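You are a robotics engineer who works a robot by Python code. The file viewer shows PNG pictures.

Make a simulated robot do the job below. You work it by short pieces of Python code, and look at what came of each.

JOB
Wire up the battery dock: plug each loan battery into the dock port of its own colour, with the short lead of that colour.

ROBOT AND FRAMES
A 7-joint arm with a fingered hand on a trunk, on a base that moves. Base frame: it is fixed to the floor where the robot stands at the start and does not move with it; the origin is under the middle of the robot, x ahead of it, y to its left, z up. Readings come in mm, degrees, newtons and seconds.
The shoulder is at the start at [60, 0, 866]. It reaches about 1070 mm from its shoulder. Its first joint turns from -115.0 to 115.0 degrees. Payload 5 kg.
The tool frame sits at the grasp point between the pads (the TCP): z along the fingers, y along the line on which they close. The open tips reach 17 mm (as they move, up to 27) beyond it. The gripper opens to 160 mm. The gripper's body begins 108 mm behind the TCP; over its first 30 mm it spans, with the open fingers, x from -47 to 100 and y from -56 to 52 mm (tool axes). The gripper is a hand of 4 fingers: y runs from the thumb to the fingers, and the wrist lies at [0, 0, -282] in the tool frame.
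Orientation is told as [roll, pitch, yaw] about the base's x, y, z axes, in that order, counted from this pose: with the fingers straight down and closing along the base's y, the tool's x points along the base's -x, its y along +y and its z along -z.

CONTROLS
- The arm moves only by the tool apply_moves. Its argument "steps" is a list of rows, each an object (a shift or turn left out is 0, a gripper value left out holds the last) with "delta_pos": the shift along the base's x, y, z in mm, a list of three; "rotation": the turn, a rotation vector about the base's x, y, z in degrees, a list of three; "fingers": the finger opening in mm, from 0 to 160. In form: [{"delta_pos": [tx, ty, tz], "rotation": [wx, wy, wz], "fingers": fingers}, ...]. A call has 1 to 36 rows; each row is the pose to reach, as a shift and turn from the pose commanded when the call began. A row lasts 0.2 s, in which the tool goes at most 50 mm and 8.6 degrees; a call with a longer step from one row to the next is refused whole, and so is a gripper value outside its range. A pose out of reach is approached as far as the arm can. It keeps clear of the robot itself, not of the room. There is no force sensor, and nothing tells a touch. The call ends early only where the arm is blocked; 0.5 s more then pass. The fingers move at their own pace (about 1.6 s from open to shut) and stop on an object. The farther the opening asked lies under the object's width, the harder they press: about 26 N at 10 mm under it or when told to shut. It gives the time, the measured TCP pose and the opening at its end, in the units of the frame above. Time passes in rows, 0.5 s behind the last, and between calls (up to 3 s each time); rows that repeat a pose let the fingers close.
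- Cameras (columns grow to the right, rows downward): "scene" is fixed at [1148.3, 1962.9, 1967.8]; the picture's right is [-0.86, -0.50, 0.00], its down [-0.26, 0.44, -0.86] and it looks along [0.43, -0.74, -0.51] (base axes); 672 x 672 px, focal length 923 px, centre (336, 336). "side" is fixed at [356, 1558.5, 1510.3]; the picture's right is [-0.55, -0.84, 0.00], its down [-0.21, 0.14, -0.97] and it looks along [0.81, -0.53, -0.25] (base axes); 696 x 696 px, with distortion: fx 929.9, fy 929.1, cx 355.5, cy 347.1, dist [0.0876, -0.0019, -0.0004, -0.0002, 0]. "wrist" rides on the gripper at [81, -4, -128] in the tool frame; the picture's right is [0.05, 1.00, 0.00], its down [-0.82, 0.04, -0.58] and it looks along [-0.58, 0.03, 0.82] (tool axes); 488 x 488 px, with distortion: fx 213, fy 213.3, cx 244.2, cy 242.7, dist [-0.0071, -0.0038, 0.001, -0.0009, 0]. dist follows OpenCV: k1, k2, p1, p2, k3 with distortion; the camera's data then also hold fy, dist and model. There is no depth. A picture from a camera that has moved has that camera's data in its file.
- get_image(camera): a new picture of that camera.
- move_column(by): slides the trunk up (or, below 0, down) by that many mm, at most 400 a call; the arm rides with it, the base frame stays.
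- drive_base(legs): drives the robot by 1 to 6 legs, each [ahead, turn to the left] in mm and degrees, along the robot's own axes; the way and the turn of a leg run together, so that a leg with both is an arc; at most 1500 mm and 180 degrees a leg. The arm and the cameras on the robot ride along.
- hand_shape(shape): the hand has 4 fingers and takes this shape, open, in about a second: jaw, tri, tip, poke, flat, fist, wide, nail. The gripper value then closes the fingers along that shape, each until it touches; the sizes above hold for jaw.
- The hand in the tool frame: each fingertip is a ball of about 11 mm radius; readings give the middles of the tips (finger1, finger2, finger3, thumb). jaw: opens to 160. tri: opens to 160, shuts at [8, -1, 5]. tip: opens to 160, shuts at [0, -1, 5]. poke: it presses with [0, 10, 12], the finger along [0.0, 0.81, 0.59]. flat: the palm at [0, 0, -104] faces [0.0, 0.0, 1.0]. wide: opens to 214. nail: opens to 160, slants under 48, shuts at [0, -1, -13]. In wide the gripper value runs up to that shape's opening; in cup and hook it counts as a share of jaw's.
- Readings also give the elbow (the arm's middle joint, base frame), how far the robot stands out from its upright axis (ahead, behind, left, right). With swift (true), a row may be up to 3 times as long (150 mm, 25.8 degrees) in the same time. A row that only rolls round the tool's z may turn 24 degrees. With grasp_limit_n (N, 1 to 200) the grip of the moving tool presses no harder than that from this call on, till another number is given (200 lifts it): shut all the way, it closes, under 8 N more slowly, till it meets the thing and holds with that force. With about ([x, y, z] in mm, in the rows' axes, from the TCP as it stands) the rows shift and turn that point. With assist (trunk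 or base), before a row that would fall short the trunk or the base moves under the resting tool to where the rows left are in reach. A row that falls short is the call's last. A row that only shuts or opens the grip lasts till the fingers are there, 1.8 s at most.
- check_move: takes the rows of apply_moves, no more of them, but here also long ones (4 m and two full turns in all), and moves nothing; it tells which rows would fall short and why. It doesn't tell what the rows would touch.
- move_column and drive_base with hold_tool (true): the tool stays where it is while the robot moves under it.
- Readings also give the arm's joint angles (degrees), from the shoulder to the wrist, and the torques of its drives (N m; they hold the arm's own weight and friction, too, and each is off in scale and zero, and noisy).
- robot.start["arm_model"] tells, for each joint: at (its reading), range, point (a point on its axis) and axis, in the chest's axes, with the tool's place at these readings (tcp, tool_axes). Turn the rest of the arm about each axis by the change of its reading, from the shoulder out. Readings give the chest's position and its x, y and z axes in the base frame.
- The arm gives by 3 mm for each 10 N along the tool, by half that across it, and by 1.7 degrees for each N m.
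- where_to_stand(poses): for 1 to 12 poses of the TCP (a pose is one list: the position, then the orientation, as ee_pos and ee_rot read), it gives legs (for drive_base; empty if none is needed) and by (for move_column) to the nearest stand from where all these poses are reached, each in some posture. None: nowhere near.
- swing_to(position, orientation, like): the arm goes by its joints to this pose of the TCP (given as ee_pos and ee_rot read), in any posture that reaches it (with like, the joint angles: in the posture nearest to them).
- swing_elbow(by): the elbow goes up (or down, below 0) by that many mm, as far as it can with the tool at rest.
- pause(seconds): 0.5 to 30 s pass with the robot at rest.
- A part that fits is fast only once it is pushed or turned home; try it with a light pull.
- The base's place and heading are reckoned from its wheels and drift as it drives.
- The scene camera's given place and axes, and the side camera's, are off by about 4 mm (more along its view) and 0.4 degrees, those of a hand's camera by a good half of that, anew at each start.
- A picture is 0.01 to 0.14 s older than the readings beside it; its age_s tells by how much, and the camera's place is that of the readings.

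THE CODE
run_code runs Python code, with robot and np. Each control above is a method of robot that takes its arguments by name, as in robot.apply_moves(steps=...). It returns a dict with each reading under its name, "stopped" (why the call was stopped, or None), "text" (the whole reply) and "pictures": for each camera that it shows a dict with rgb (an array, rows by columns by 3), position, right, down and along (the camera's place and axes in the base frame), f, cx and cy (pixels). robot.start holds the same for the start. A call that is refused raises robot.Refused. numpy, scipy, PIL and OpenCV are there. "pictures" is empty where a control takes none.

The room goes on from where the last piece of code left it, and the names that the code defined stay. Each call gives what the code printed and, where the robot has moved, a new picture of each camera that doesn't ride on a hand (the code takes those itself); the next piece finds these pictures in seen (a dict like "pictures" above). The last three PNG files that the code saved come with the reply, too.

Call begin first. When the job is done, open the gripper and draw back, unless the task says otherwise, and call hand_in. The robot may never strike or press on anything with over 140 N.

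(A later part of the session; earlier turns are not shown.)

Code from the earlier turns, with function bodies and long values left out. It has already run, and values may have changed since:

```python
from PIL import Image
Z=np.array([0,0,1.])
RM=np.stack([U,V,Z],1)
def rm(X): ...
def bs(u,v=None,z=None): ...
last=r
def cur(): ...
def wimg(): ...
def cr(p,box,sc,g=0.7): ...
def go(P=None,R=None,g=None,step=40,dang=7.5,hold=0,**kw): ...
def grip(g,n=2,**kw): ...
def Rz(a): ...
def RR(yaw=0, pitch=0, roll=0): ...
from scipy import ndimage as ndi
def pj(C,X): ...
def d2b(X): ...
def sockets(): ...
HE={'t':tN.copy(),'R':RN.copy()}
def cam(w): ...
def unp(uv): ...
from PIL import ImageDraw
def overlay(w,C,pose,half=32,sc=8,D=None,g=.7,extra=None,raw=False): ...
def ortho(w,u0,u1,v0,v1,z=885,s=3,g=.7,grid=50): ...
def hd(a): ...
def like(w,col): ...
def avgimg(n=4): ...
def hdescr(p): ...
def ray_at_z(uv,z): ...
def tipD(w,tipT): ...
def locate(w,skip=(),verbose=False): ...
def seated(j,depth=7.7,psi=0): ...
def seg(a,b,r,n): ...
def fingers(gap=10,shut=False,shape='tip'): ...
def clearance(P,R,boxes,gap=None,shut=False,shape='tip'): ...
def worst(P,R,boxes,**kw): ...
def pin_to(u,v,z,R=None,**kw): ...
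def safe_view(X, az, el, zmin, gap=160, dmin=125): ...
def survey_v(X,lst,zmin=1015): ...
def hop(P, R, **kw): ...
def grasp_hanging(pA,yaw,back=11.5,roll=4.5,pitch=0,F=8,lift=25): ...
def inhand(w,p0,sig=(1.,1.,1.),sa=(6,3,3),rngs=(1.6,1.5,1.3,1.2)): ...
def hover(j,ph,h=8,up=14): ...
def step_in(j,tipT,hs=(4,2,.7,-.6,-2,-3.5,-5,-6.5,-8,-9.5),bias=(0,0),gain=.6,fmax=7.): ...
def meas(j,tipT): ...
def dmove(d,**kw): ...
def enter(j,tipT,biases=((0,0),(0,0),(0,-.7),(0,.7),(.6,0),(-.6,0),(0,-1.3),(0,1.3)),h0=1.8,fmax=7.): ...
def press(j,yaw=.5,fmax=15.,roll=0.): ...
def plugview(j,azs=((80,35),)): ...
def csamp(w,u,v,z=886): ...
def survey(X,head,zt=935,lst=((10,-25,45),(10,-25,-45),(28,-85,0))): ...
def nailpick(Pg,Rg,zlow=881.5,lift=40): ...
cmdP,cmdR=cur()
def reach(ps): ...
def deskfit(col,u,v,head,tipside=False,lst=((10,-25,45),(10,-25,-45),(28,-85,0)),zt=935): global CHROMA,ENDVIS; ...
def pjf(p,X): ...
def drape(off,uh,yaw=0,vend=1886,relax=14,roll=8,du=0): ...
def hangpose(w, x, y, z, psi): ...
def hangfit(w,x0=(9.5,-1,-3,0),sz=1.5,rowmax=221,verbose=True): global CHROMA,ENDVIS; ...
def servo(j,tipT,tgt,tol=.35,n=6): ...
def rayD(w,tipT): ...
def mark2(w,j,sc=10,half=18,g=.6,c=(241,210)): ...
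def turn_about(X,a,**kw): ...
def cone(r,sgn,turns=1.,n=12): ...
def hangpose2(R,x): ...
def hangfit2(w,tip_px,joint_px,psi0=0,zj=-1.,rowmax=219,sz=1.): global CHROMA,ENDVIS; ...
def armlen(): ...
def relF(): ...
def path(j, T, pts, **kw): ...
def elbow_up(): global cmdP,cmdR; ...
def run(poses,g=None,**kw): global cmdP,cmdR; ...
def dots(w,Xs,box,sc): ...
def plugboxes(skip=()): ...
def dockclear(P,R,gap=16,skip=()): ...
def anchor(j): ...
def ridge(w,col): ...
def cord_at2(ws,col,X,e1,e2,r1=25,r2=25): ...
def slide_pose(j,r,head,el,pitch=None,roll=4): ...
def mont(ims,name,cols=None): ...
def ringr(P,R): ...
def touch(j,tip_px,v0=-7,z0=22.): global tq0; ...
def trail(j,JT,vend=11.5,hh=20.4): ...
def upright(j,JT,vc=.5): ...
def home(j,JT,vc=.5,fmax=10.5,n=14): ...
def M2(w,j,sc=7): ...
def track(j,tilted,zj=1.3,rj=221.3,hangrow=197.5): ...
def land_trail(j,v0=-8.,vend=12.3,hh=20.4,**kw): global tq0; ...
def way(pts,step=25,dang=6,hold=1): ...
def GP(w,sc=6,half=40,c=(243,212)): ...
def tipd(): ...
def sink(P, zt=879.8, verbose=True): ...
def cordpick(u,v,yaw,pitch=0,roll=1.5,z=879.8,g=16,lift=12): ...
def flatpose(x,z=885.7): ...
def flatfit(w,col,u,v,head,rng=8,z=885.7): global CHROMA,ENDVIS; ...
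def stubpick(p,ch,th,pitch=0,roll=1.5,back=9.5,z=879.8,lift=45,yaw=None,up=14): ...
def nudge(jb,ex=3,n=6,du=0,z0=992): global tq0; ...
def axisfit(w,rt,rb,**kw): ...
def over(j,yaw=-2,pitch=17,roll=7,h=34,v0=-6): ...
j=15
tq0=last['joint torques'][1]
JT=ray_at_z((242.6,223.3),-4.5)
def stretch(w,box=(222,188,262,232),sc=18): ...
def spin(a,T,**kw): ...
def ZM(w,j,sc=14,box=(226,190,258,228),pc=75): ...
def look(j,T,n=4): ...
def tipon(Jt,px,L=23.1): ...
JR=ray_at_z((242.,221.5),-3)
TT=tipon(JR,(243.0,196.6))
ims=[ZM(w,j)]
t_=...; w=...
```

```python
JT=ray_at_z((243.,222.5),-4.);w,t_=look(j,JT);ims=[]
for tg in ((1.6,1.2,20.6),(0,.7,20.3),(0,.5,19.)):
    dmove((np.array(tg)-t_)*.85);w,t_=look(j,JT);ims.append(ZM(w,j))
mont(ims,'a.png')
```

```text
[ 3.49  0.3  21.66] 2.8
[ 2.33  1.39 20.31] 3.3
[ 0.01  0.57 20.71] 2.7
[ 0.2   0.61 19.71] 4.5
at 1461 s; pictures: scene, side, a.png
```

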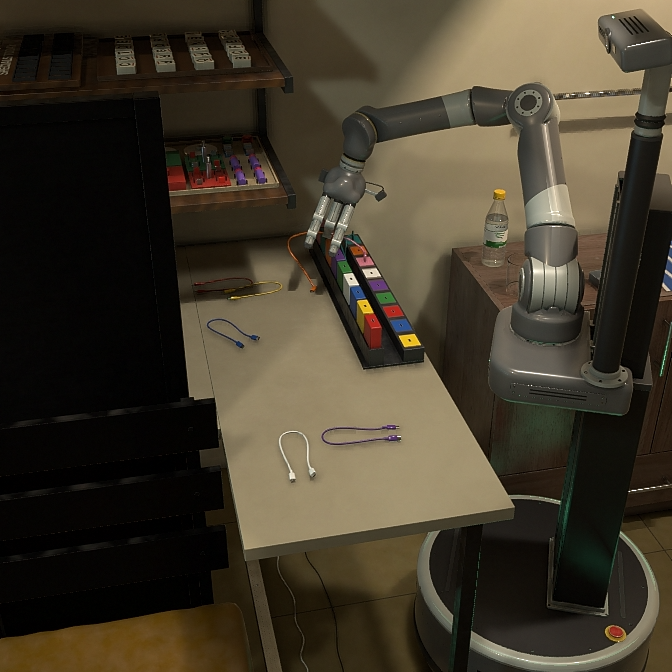

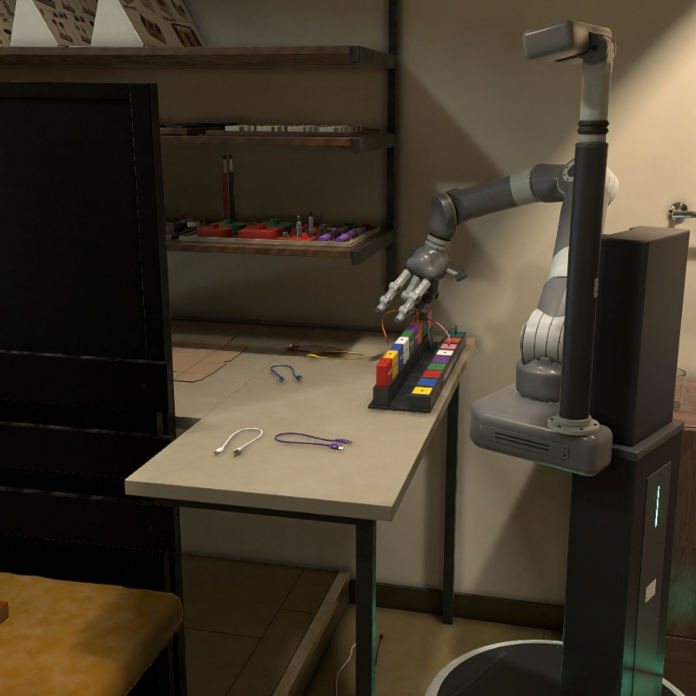

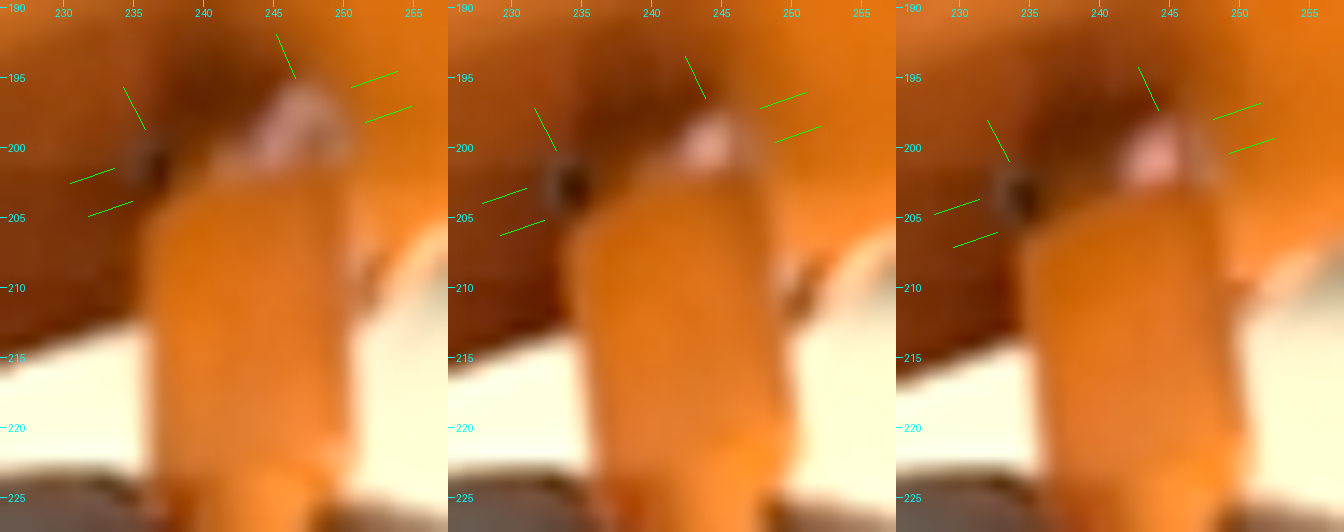

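```python
tq0=tq0+2.5*armlen()
def home(j,JT,vc=.5,uc=0.,fmax=10.5,n=14,hmin=8.5):
    w,t_=meas(j,JT);ims=[]
    for k in range(n):
        e=np.array([uc,vc,0])-t_;dmove([e[0]*.45,e[1]*.5,-1.5]);w,t_=meas(j,JT);F=relF();print('  in',t_,'%.1f'%F)
        if k%2==0:ims.append(M2(w,j))
        if F>fmax or t_[2]<hmin or np.linalg.norm(cur()[0]-cmdP)>11:break
    ims.append(M2(w,j));hb=t_[2]
    for k in range(7):
        dmove([0,0,2.]);w,t_=meas(j,JT)
        if relF()<1.5 or t_[2]>hb+2.3:break
    print('  unloaded',t_,'%.1f'%relF());ims.append(M2(w,j))
    return ims
ims=home(j,JT,vc=.8);mont(ims,'a.png')
```

```text
in [-0.1   0.39 18.55] 1.3
  in [-0.34  0.13 17.59] 1.7
  in [-0.39  0.95 16.62] 2.8
  in [-0.68  0.82 15.82] 3.4
  in [-0.14  2.05 14.87] 4.0
  in [-0.11  0.25 14.26] 5.0
  in [-0.15  1.35 13.15] 5.9
  in [-0.06  1.09 12.63] 6.1
  in [-0.07  1.98 11.37] 6.9
  in [-0.07  1.01 10.22] 7.5
  in [-0.03  1.45  9.38] 7.6
STOP None err [-1.39  3.05  7.38] 0.4303667353310248 [80.3, 41.2, 68.5, 94.8, -48.4, 66.4, -118.2]
  in [-0.14  1.77  8.5 ] 7.9
  in [-0.25  0.67  7.57] 8.9
  unloaded [ 0.18 -1.19 10.87] 3.2
at 1471 s; pictures: scene, side, a.png
```

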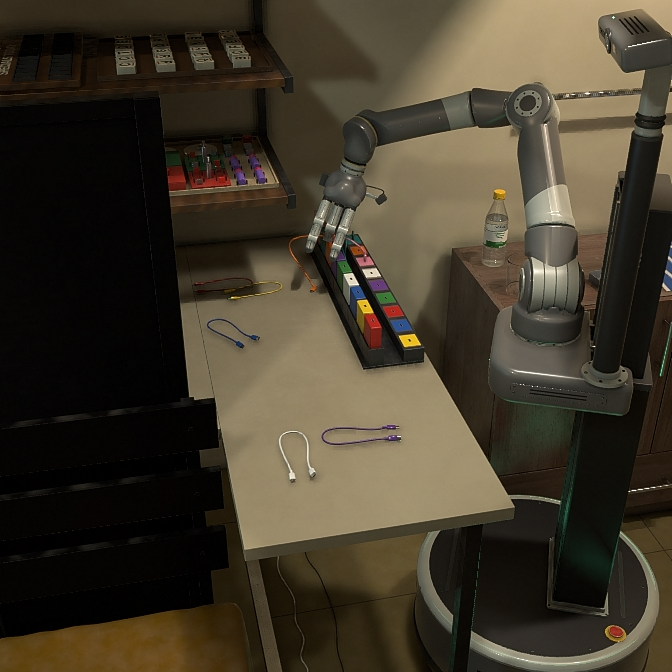

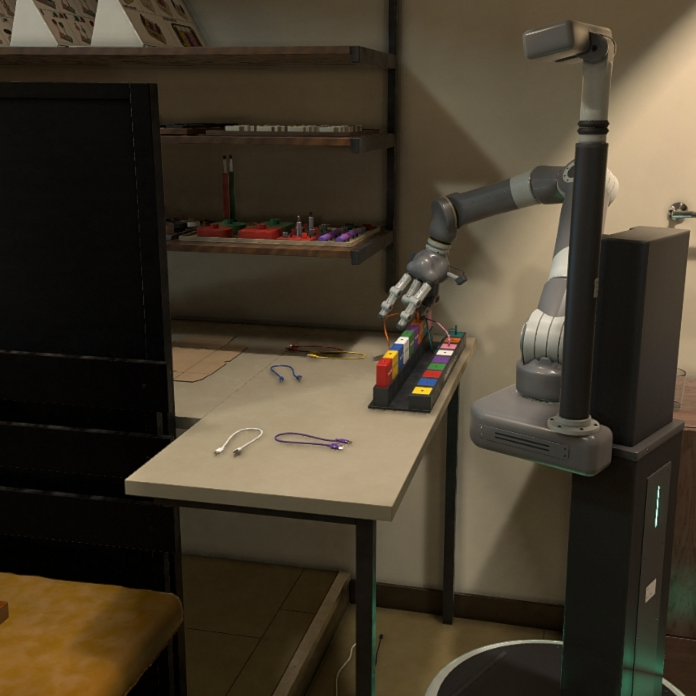

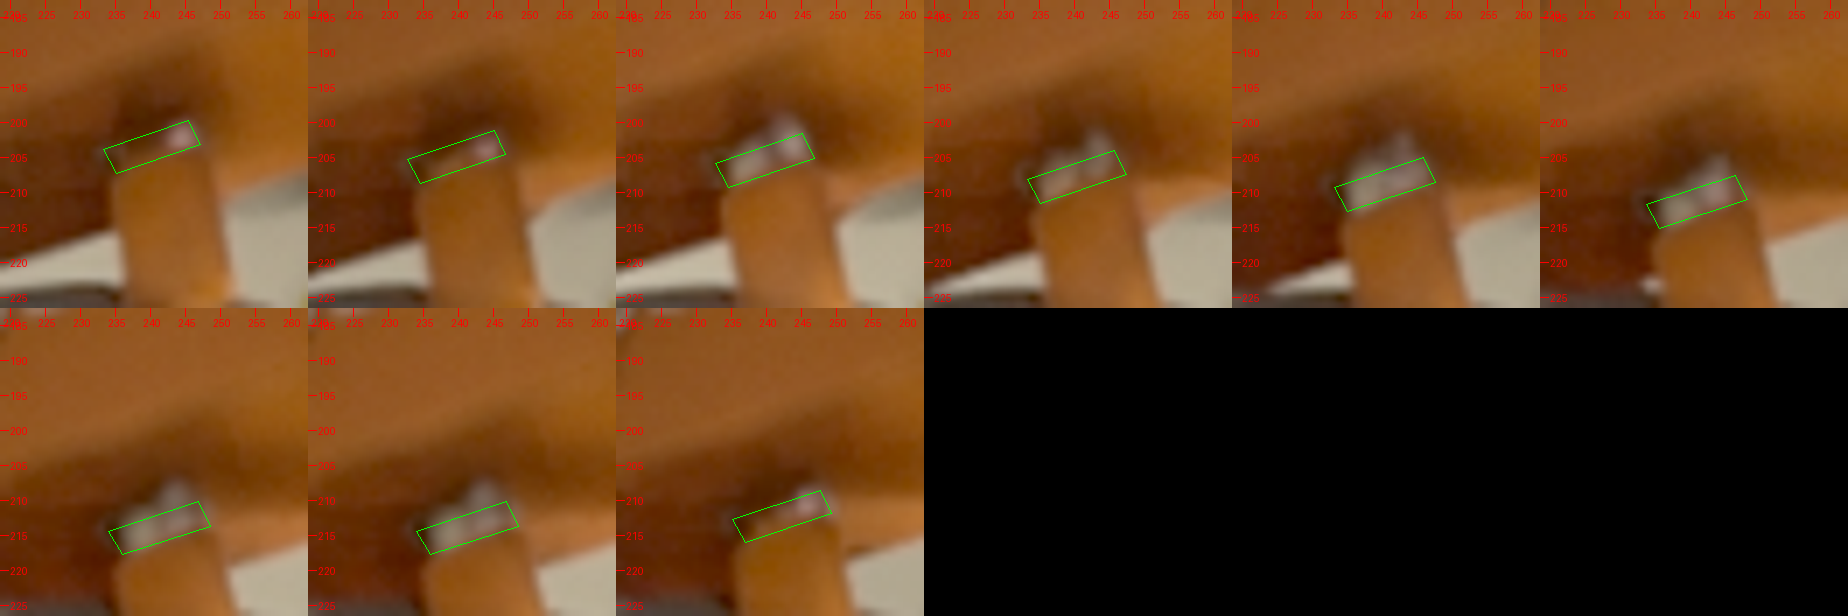

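```python
ims=[]
for k in range(4):
    dmove([0,0,5]);w,t_=look(j,JT,2);ims.append(GP(w,9,26,(243,212)))
print(tipd());mont(ims,'a.png')
```

```text
[-0.33 -1.09 15.35] 1.2
[ 0.04 -1.18 19.24] -0.0
[ 0.24 -1.97 24.14] 0.8
[ 0.17 -2.07 29.14] 0.8
18.4
at 1474 s; pictures: scene, side, a.png
```

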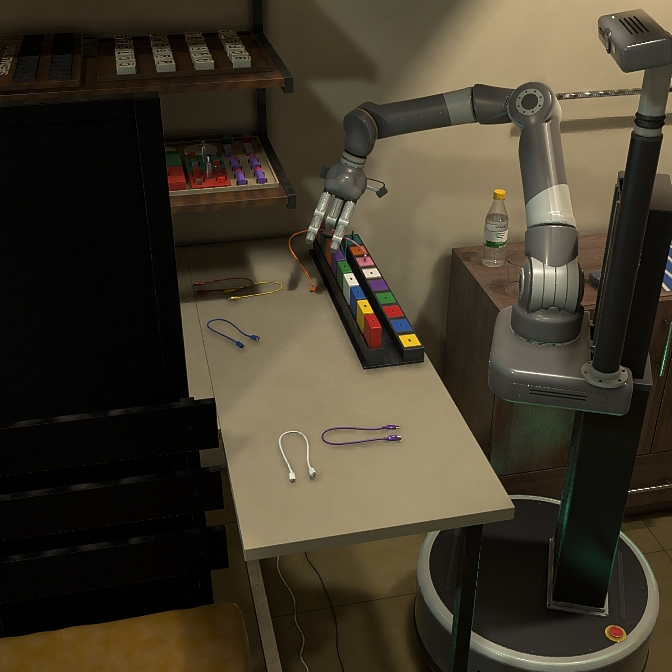

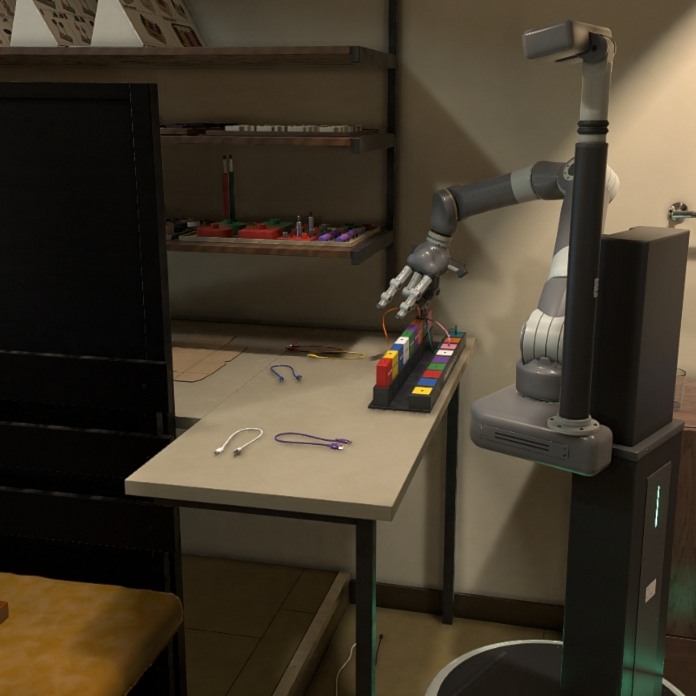

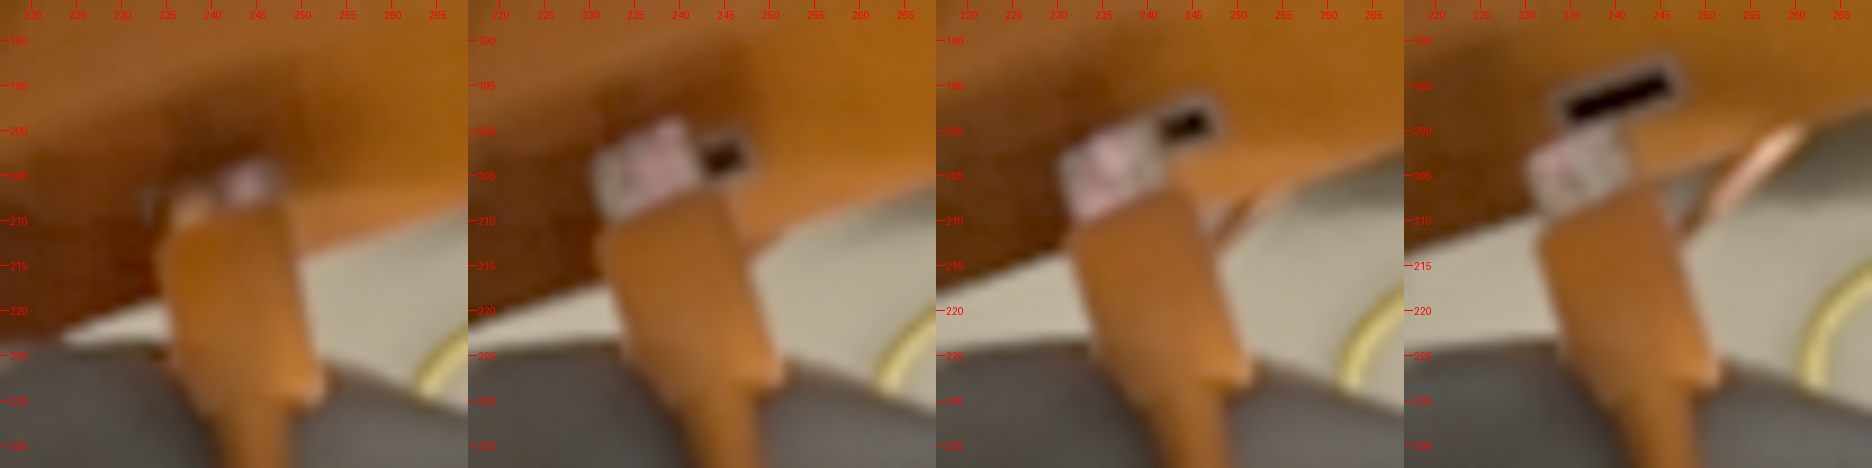

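```python
ims=[]
for n_ in (10,18,30):
    grip(0,4,grasp_limit_n=n_);w,t_=look(j,JT,2);ims.append(GP(w,9,26,(243,212)));print(n_,tipd(),last['fingertips'],last['finger_gap'])
mont(ims,'a.png')
```

```text
[ 0.26 -1.96 29.03] 0.6
10 18.4 [[30.1, 102.5, 0.6], [1.2, 6.7, -10.3], [-29.7, 103.6, 0.0], [-0.5, -11.7, -12.6]] 0.2
[ 0.29 -1.96 28.99] 0.2
18 18.4 [[29.7, 94.5, 3.3], [1.2, 6.7, -10.3], [-30.5, 95.4, 4.5], [-0.5, -11.7, -12.6]] 0.2
[ 0.27 -1.93 29.02] 0.5
30 18.4 [[29.6, 93.5, 3.9], [1.2, 6.7, -10.3], [-30.5, 95.4, 4.5], [-0.5, -11.7, -12.6]] 0.2
at 1478 s; pictures: scene, side, a.png
```

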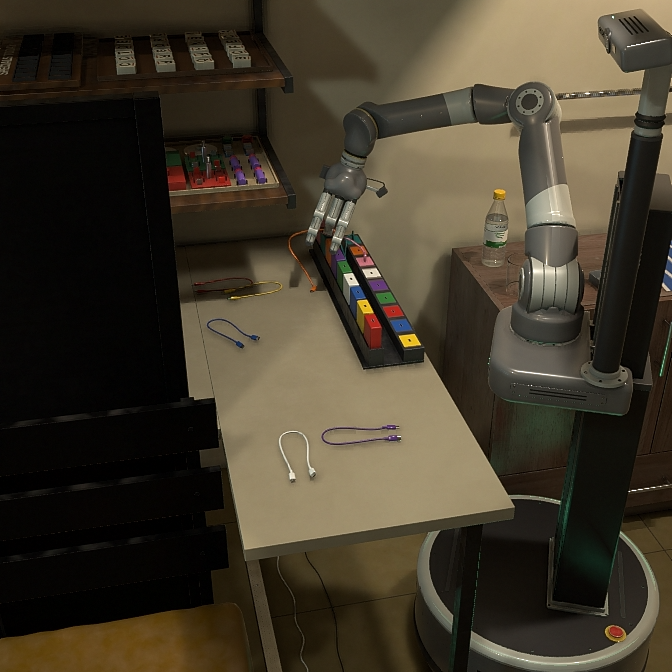

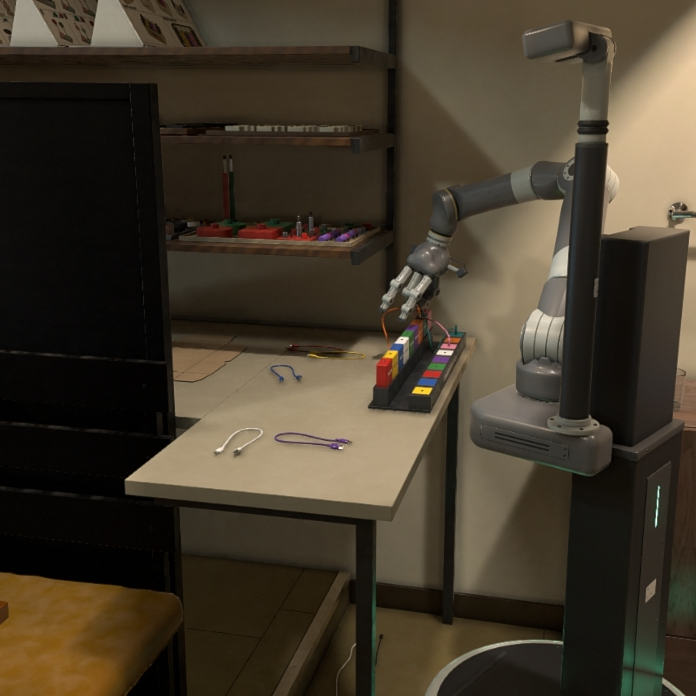

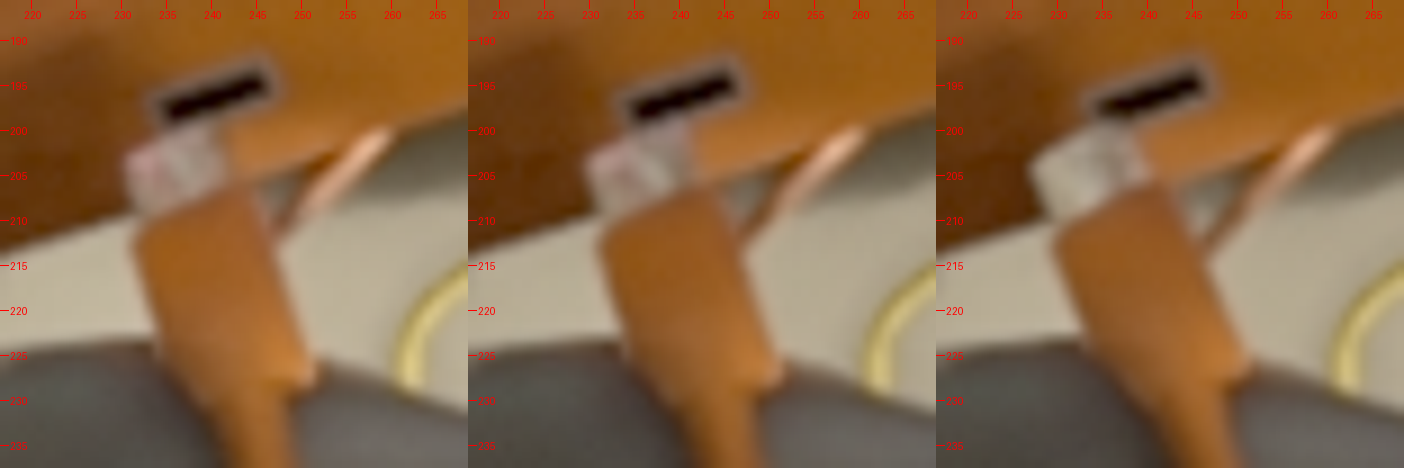

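```python
grip(0,3,grasp_limit_n=5);print(last['fingertips'])
JT=ray_at_z((243.7,229.3),-12.5);TT=tipon(JT,(232.6,202.3));print(JT,TT,cmdR@(TT-JT)@RM)
spin(8,JT);w,t_=servo(j,TT,[0,-5,3.],tol=.4,n=5);tq0=last['joint torques'][1];w,t_=look(j,TT);BX=(220,190,258,234);ims=[ZM(w,j,10,BX)]
for k in range(7):
    dmove([-t_[0]*.6,(-5-t_[1])*.6,-1.]);w,t_=look(j,TT,2);ims.append(ZM(w,j,10,BX))
    if relF()>1.8:break
mont(ims,'a.png')
```

```text
[[30.4, 105.9, -0.6], [1.2, 6.7, -10.3], [-29.4, 104.1, -1.4], [-0.5, -11.7, -12.6]]
[  9.94  -0.1  -12.5 ] [19.38 -8.26  6.94] [  3.98  -5.16 -22.16]
[-0.31 -5.29  2.92] 0.0
[ 0.69 -5.29  2.22] 0.9
[-0.35 -4.91  1.66] 0.6
[-0.38 -5.    1.17] 1.4
[ 0.77 -5.23 -1.28] -0.5
[-0.17 -4.9  -2.12] -0.5
[-0.01 -4.87 -3.53] 0.2
[-0.02 -5.37 -3.66] 0.7
at 1487 s; pictures: scene, side, a.png
```

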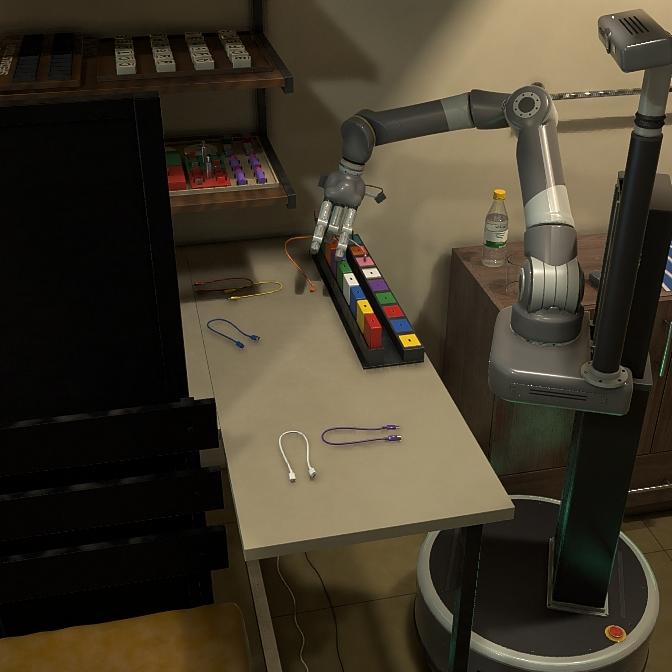

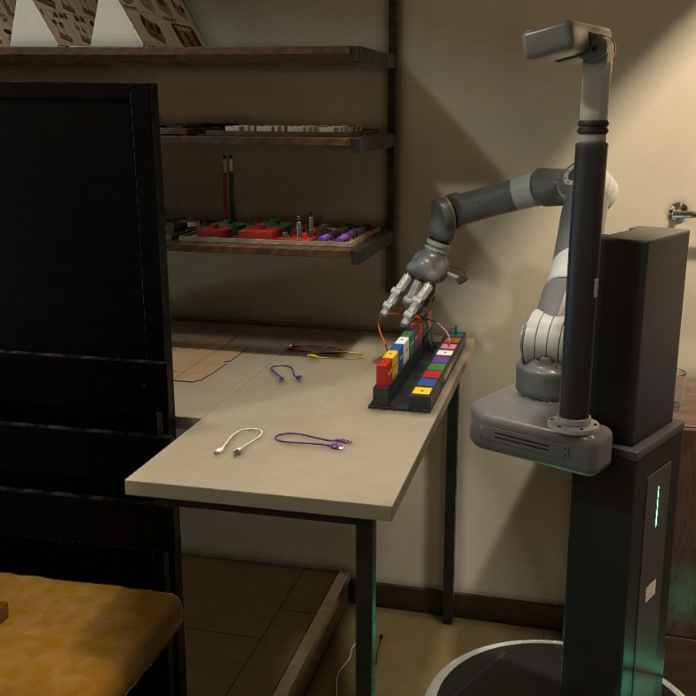

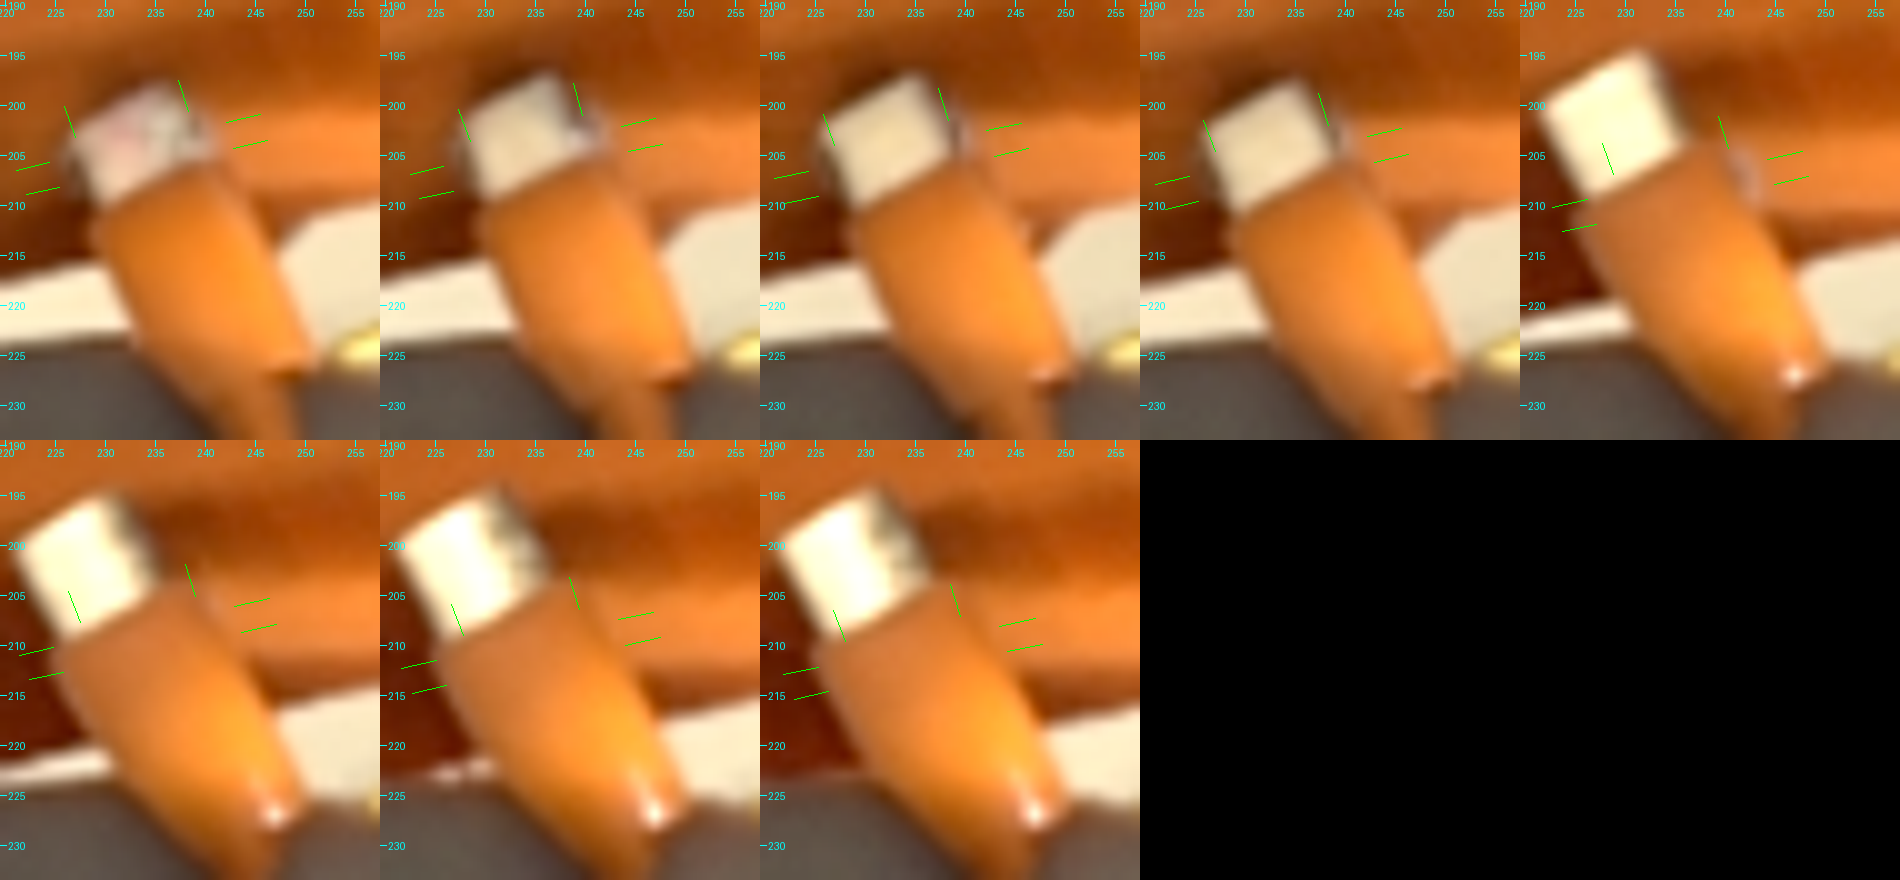

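```python
go(cmdP+Z*22,step=6)
way([(bs(1340,1760,1020),RR(-5,18,7)),(bs(1200,1775,1015),RR(0,12,5)),(bs(1060,1790,1000),RR(0,5,3)),(bs(985,1790,975),RR(0,0,1.5))],step=22,dang=4)
ims=[wimg()['rgb']]
way([(bs(985,1790,930),RR(0,0,1.5)),(bs(985,1795,905),RR(0,0,1.5)),(bs(985,1815,890),RR(0,0,1.5)),(bs(985,1835,883),RR(0,0,1.5))],step=8)
ims.append(wimg()['rgb'])
grip(16,4,grasp_limit_n=200);go(cmdP+Z*14,step=5,hold=1);w=avgimg(2);ims.append(w['rgb'])
mont(ims+[ortho(w,950,1020,1785,1855,z=885.5,s=6.9,grid=10)],'a.png')
```

```text
at 1500 s; pictures: scene, side, a.png
```

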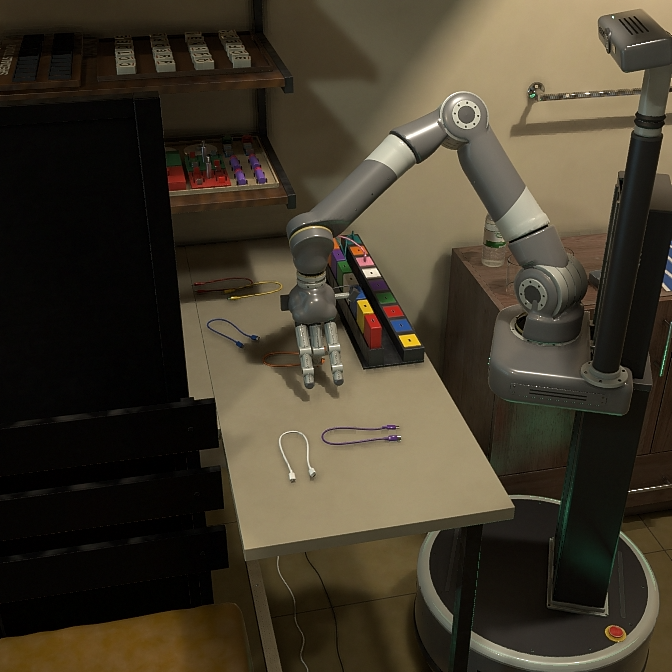

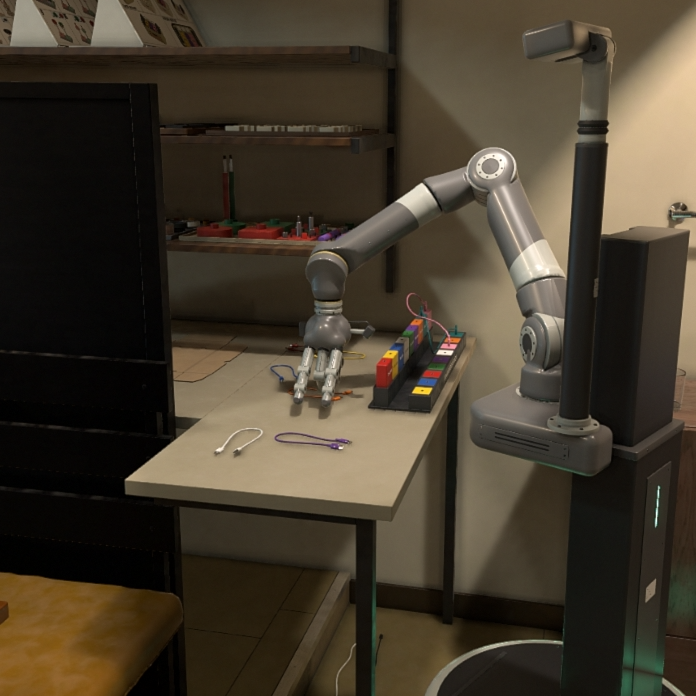

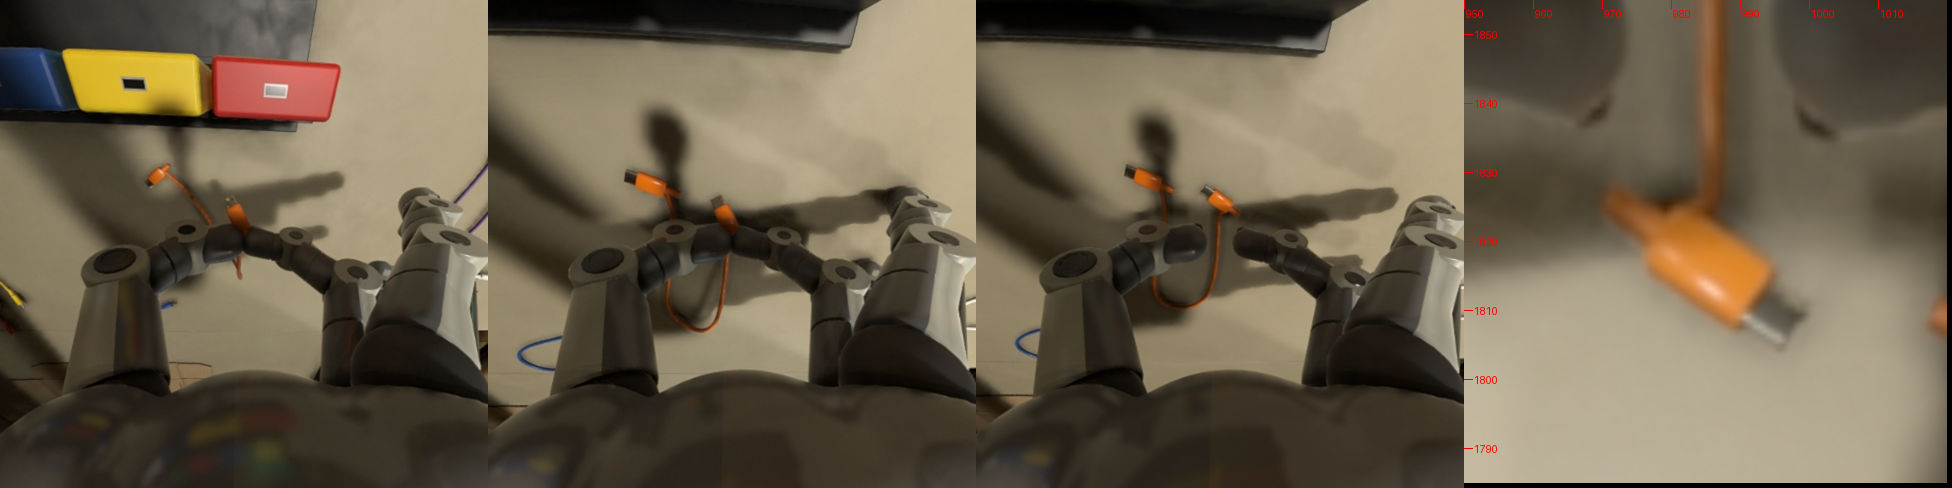

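```python
ws=survey(bs(984,1820,886),90,zt=930,lst=((5,-25,40),(5,-25,-40),(20,-60,0)))
mont([cr(w['rgb'],tuple(np.r_[pj(cam(w),bs(984,1822,886))-30,pj(cam(w),bs(984,1822,886))+30].astype(int)),8) for w in ws],'a.png')
```

```text
at 1503 s; pictures: scene, side, a.png
```

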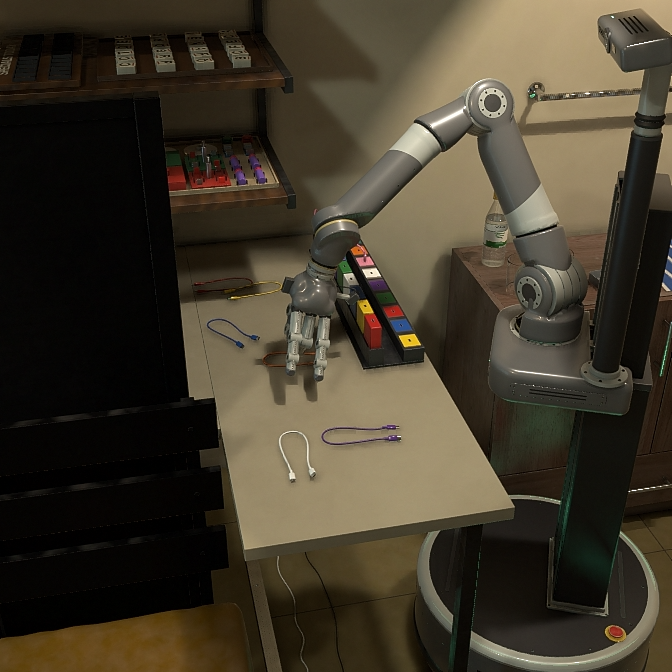

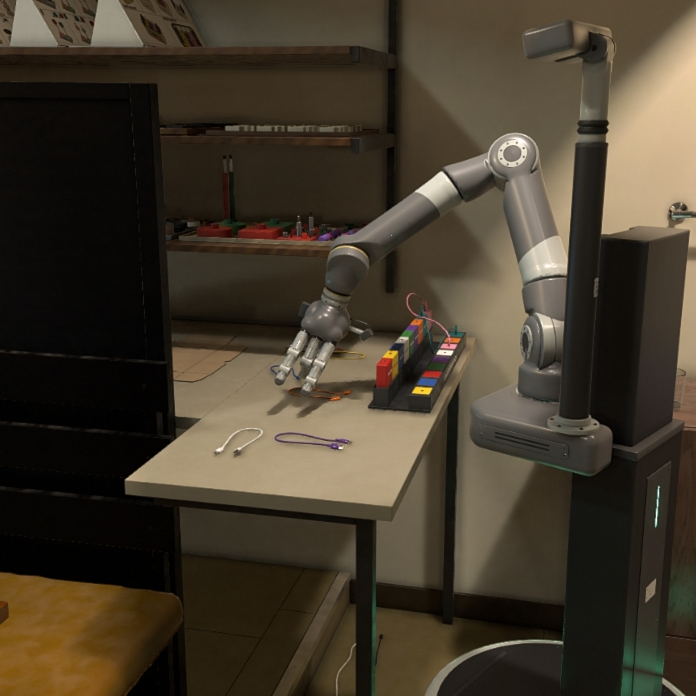

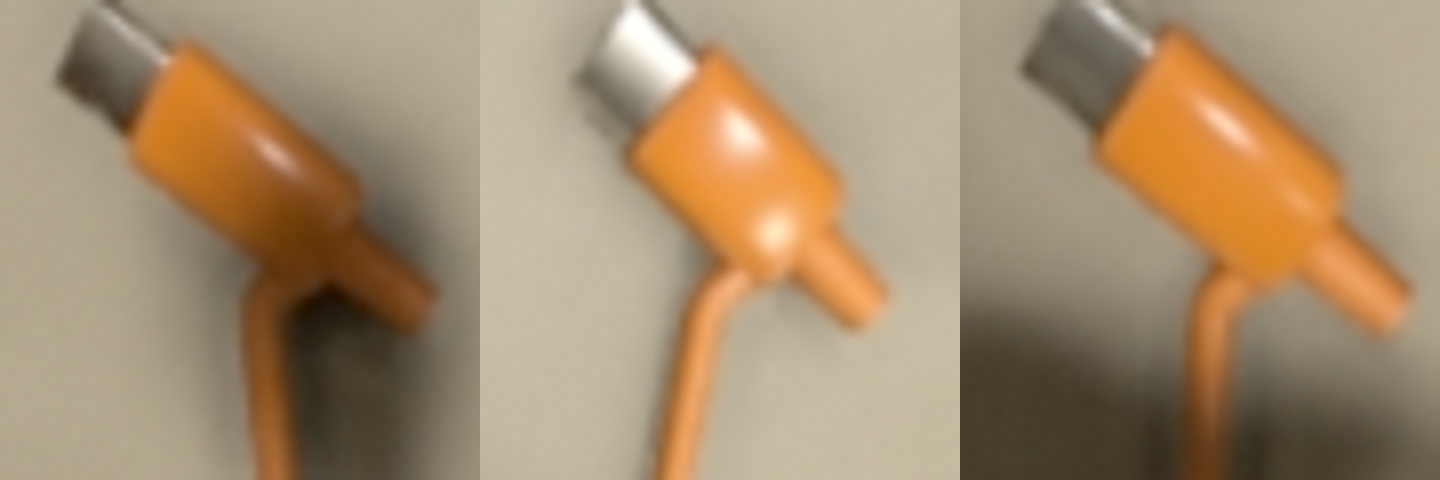

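```python
go(bs(1010,1890,965),RR(0,3,0),hold=1);w=avgimg(2)
mont([ortho(w,940,1090,1780,1960,z=885,s=5,grid=10)],'a.png')
```

```text
at 1505 s; pictures: scene, side, a.png
```

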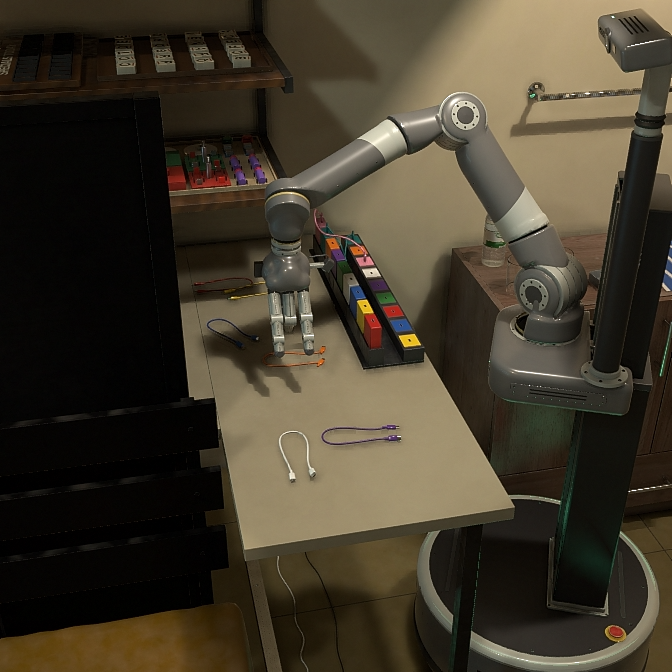

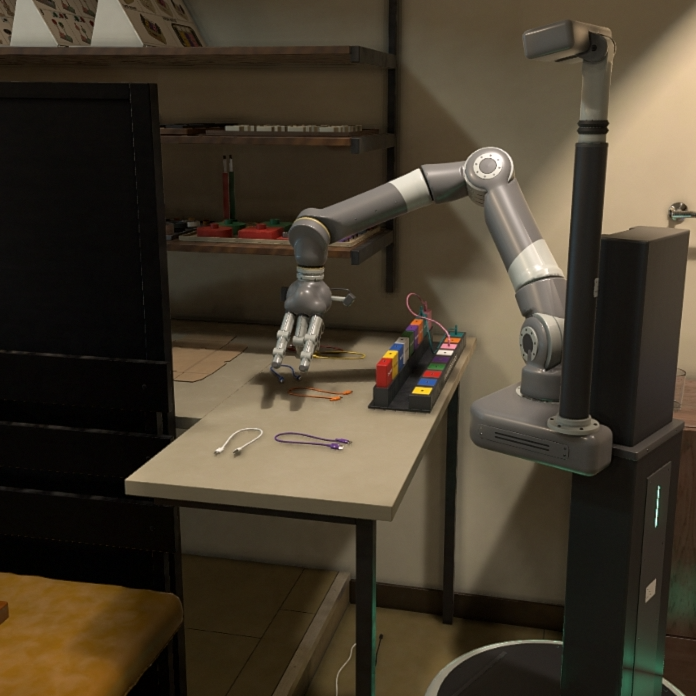

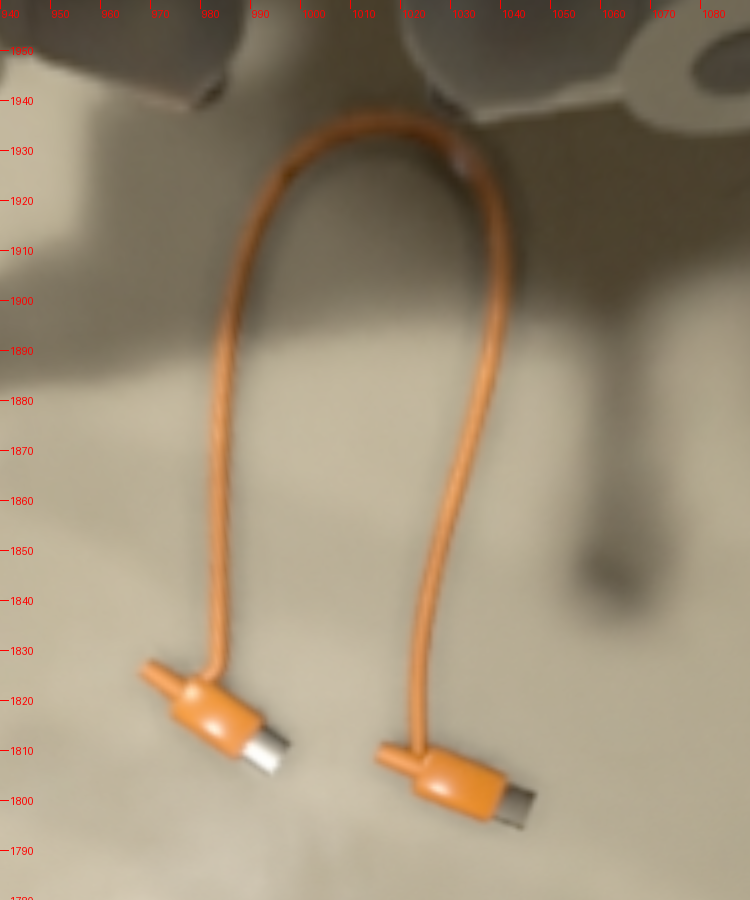

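```python
def corddir(w,col,p,rs=(15,19,23),span=70):
    J=p[0]-15.4*p[1][:,0];J=J+Z*(884.3-J[2]);a_=rm(p[1][:,0]);h=np.degrees(np.arctan2(a_[1],a_[0]));A=np.arange(h-span,h+span,1.)
    L=ndi.gaussian_filter(like(w,col),1.);sc=0
    for r in rs:
        uv=pj(cam(w),np.array([J-hd(a)*r for a in A]));sc=sc+ndi.map_coordinates(L,[uv[:,1],uv[:,0]],order=1)
    m=sc>sc.max()*.7;i=sc.argmax();m&=np.abs(A-A[i])<10
    return float((A[m]*sc[m]).sum()/sc[m].sum())
def yawfor(th):
    yaw=(th+90+270)%360-270
    return yaw-360 if yaw>62 else yaw
def lineup(col,ju,jv,ch,dist=50,dh=None,yaw=None,off=30,**kw):
    q=rm(bs(ju,jv,0)-hd(ch)*off);yaw=yawfor(ch) if yaw is None else yaw;dh=ch if dh is None else dh
    ims=cordpick(q[0],q[1],yaw,lift=4,**kw)[1:3]
    go(cmdP-hd(dh)*dist,step=8,hold=1);go(cmdP-Z*3.5,step=3,hold=1);ims.append(cr(wimg(),(164,110,324,270),3))
    grip(16,4,grasp_limit_n=200);go(cmdP+Z*14+hd(ch)*8,step=5,hold=2);w=avgimg(2)
    q=rm(cmdP+hd(ch)*(off-1));p,x=flatfit(w,col,q[0],q[1],dh);c=corddir(w,col,p);print('cord heading',c)
    return p,x,c,ims+[overlay(w,cam(w),p,half=40,sc=6)]
p,x,c,ims=lineup('orange',1024,1807,270,dist=55);mont(ims,'a.png')
```

```text
tq free -19.89
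sunk [1022.45 1837.16  879.9 ] cmd [1023.99 1836.75  881.  ] tq -19.88
shut 17.799999999999997 [1022.   1836.08  880.5 ] -19.68
lifted 17.799999999999997
coarse 0.89 [1033.94 1853.7   885.7 ] 280.0
flat [1034.03 1853.47  263.03] 70.7
cord heading -69.97880397935278
at 1517 s; pictures: scene, side, a.png
```

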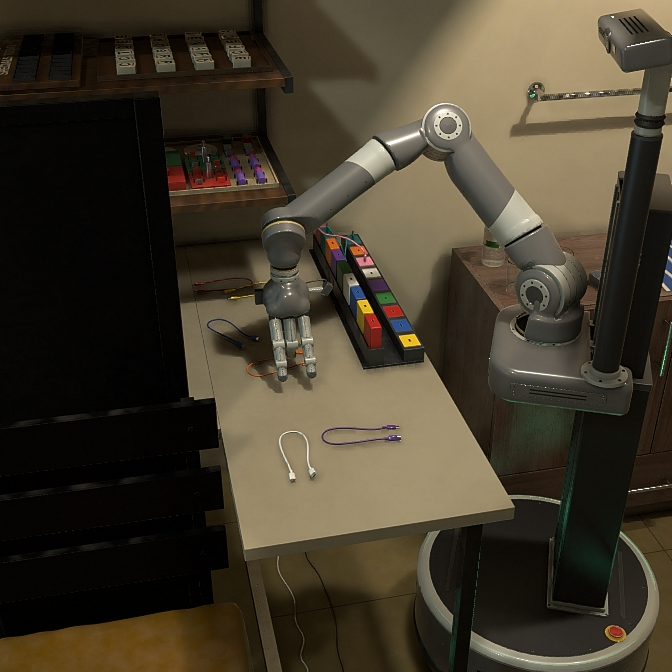

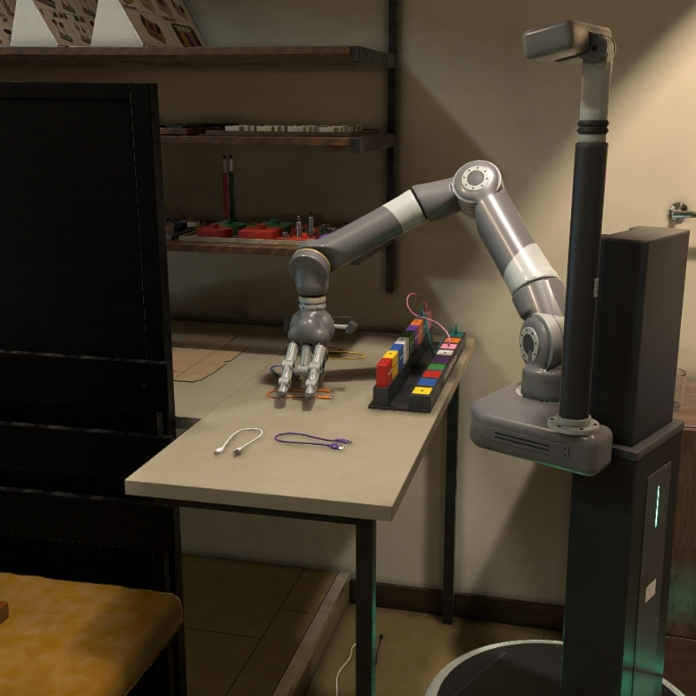

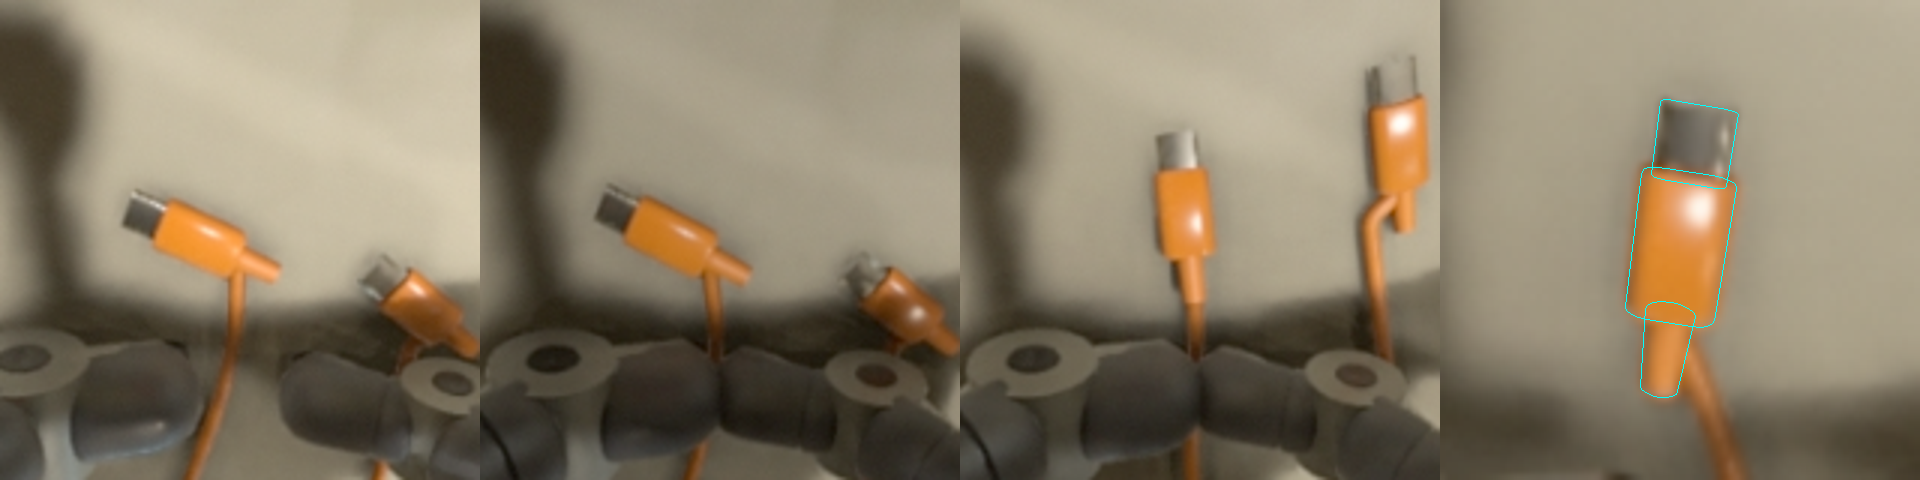

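```python
def joint_of(p): return rm(p[0]-15.4*p[1][:,0])
Jq=joint_of(p);print(Jq)
p,x,c,ims=lineup('orange',Jq[0],Jq[1],288,dist=25,dh=295,off=26);mont(ims,'a.png')
```

```text
[1034.96 1861.12  885.7 ]
tq free -22.62
sunk [1027.82 1885.68  880.1 ] cmd [1027.66 1885.46  881.1 ] tq -22.75
shut 19.1 [1025.9  1885.96  881.3 ] -21.57
lifted 19.1
coarse 0.81 [1026.2  1887.31  885.7 ] 280.0
flat [1023.14 1888.    289.06] 27.5
cord heading -90.87447653746013
at 1531 s; pictures: scene, side, a.png
```

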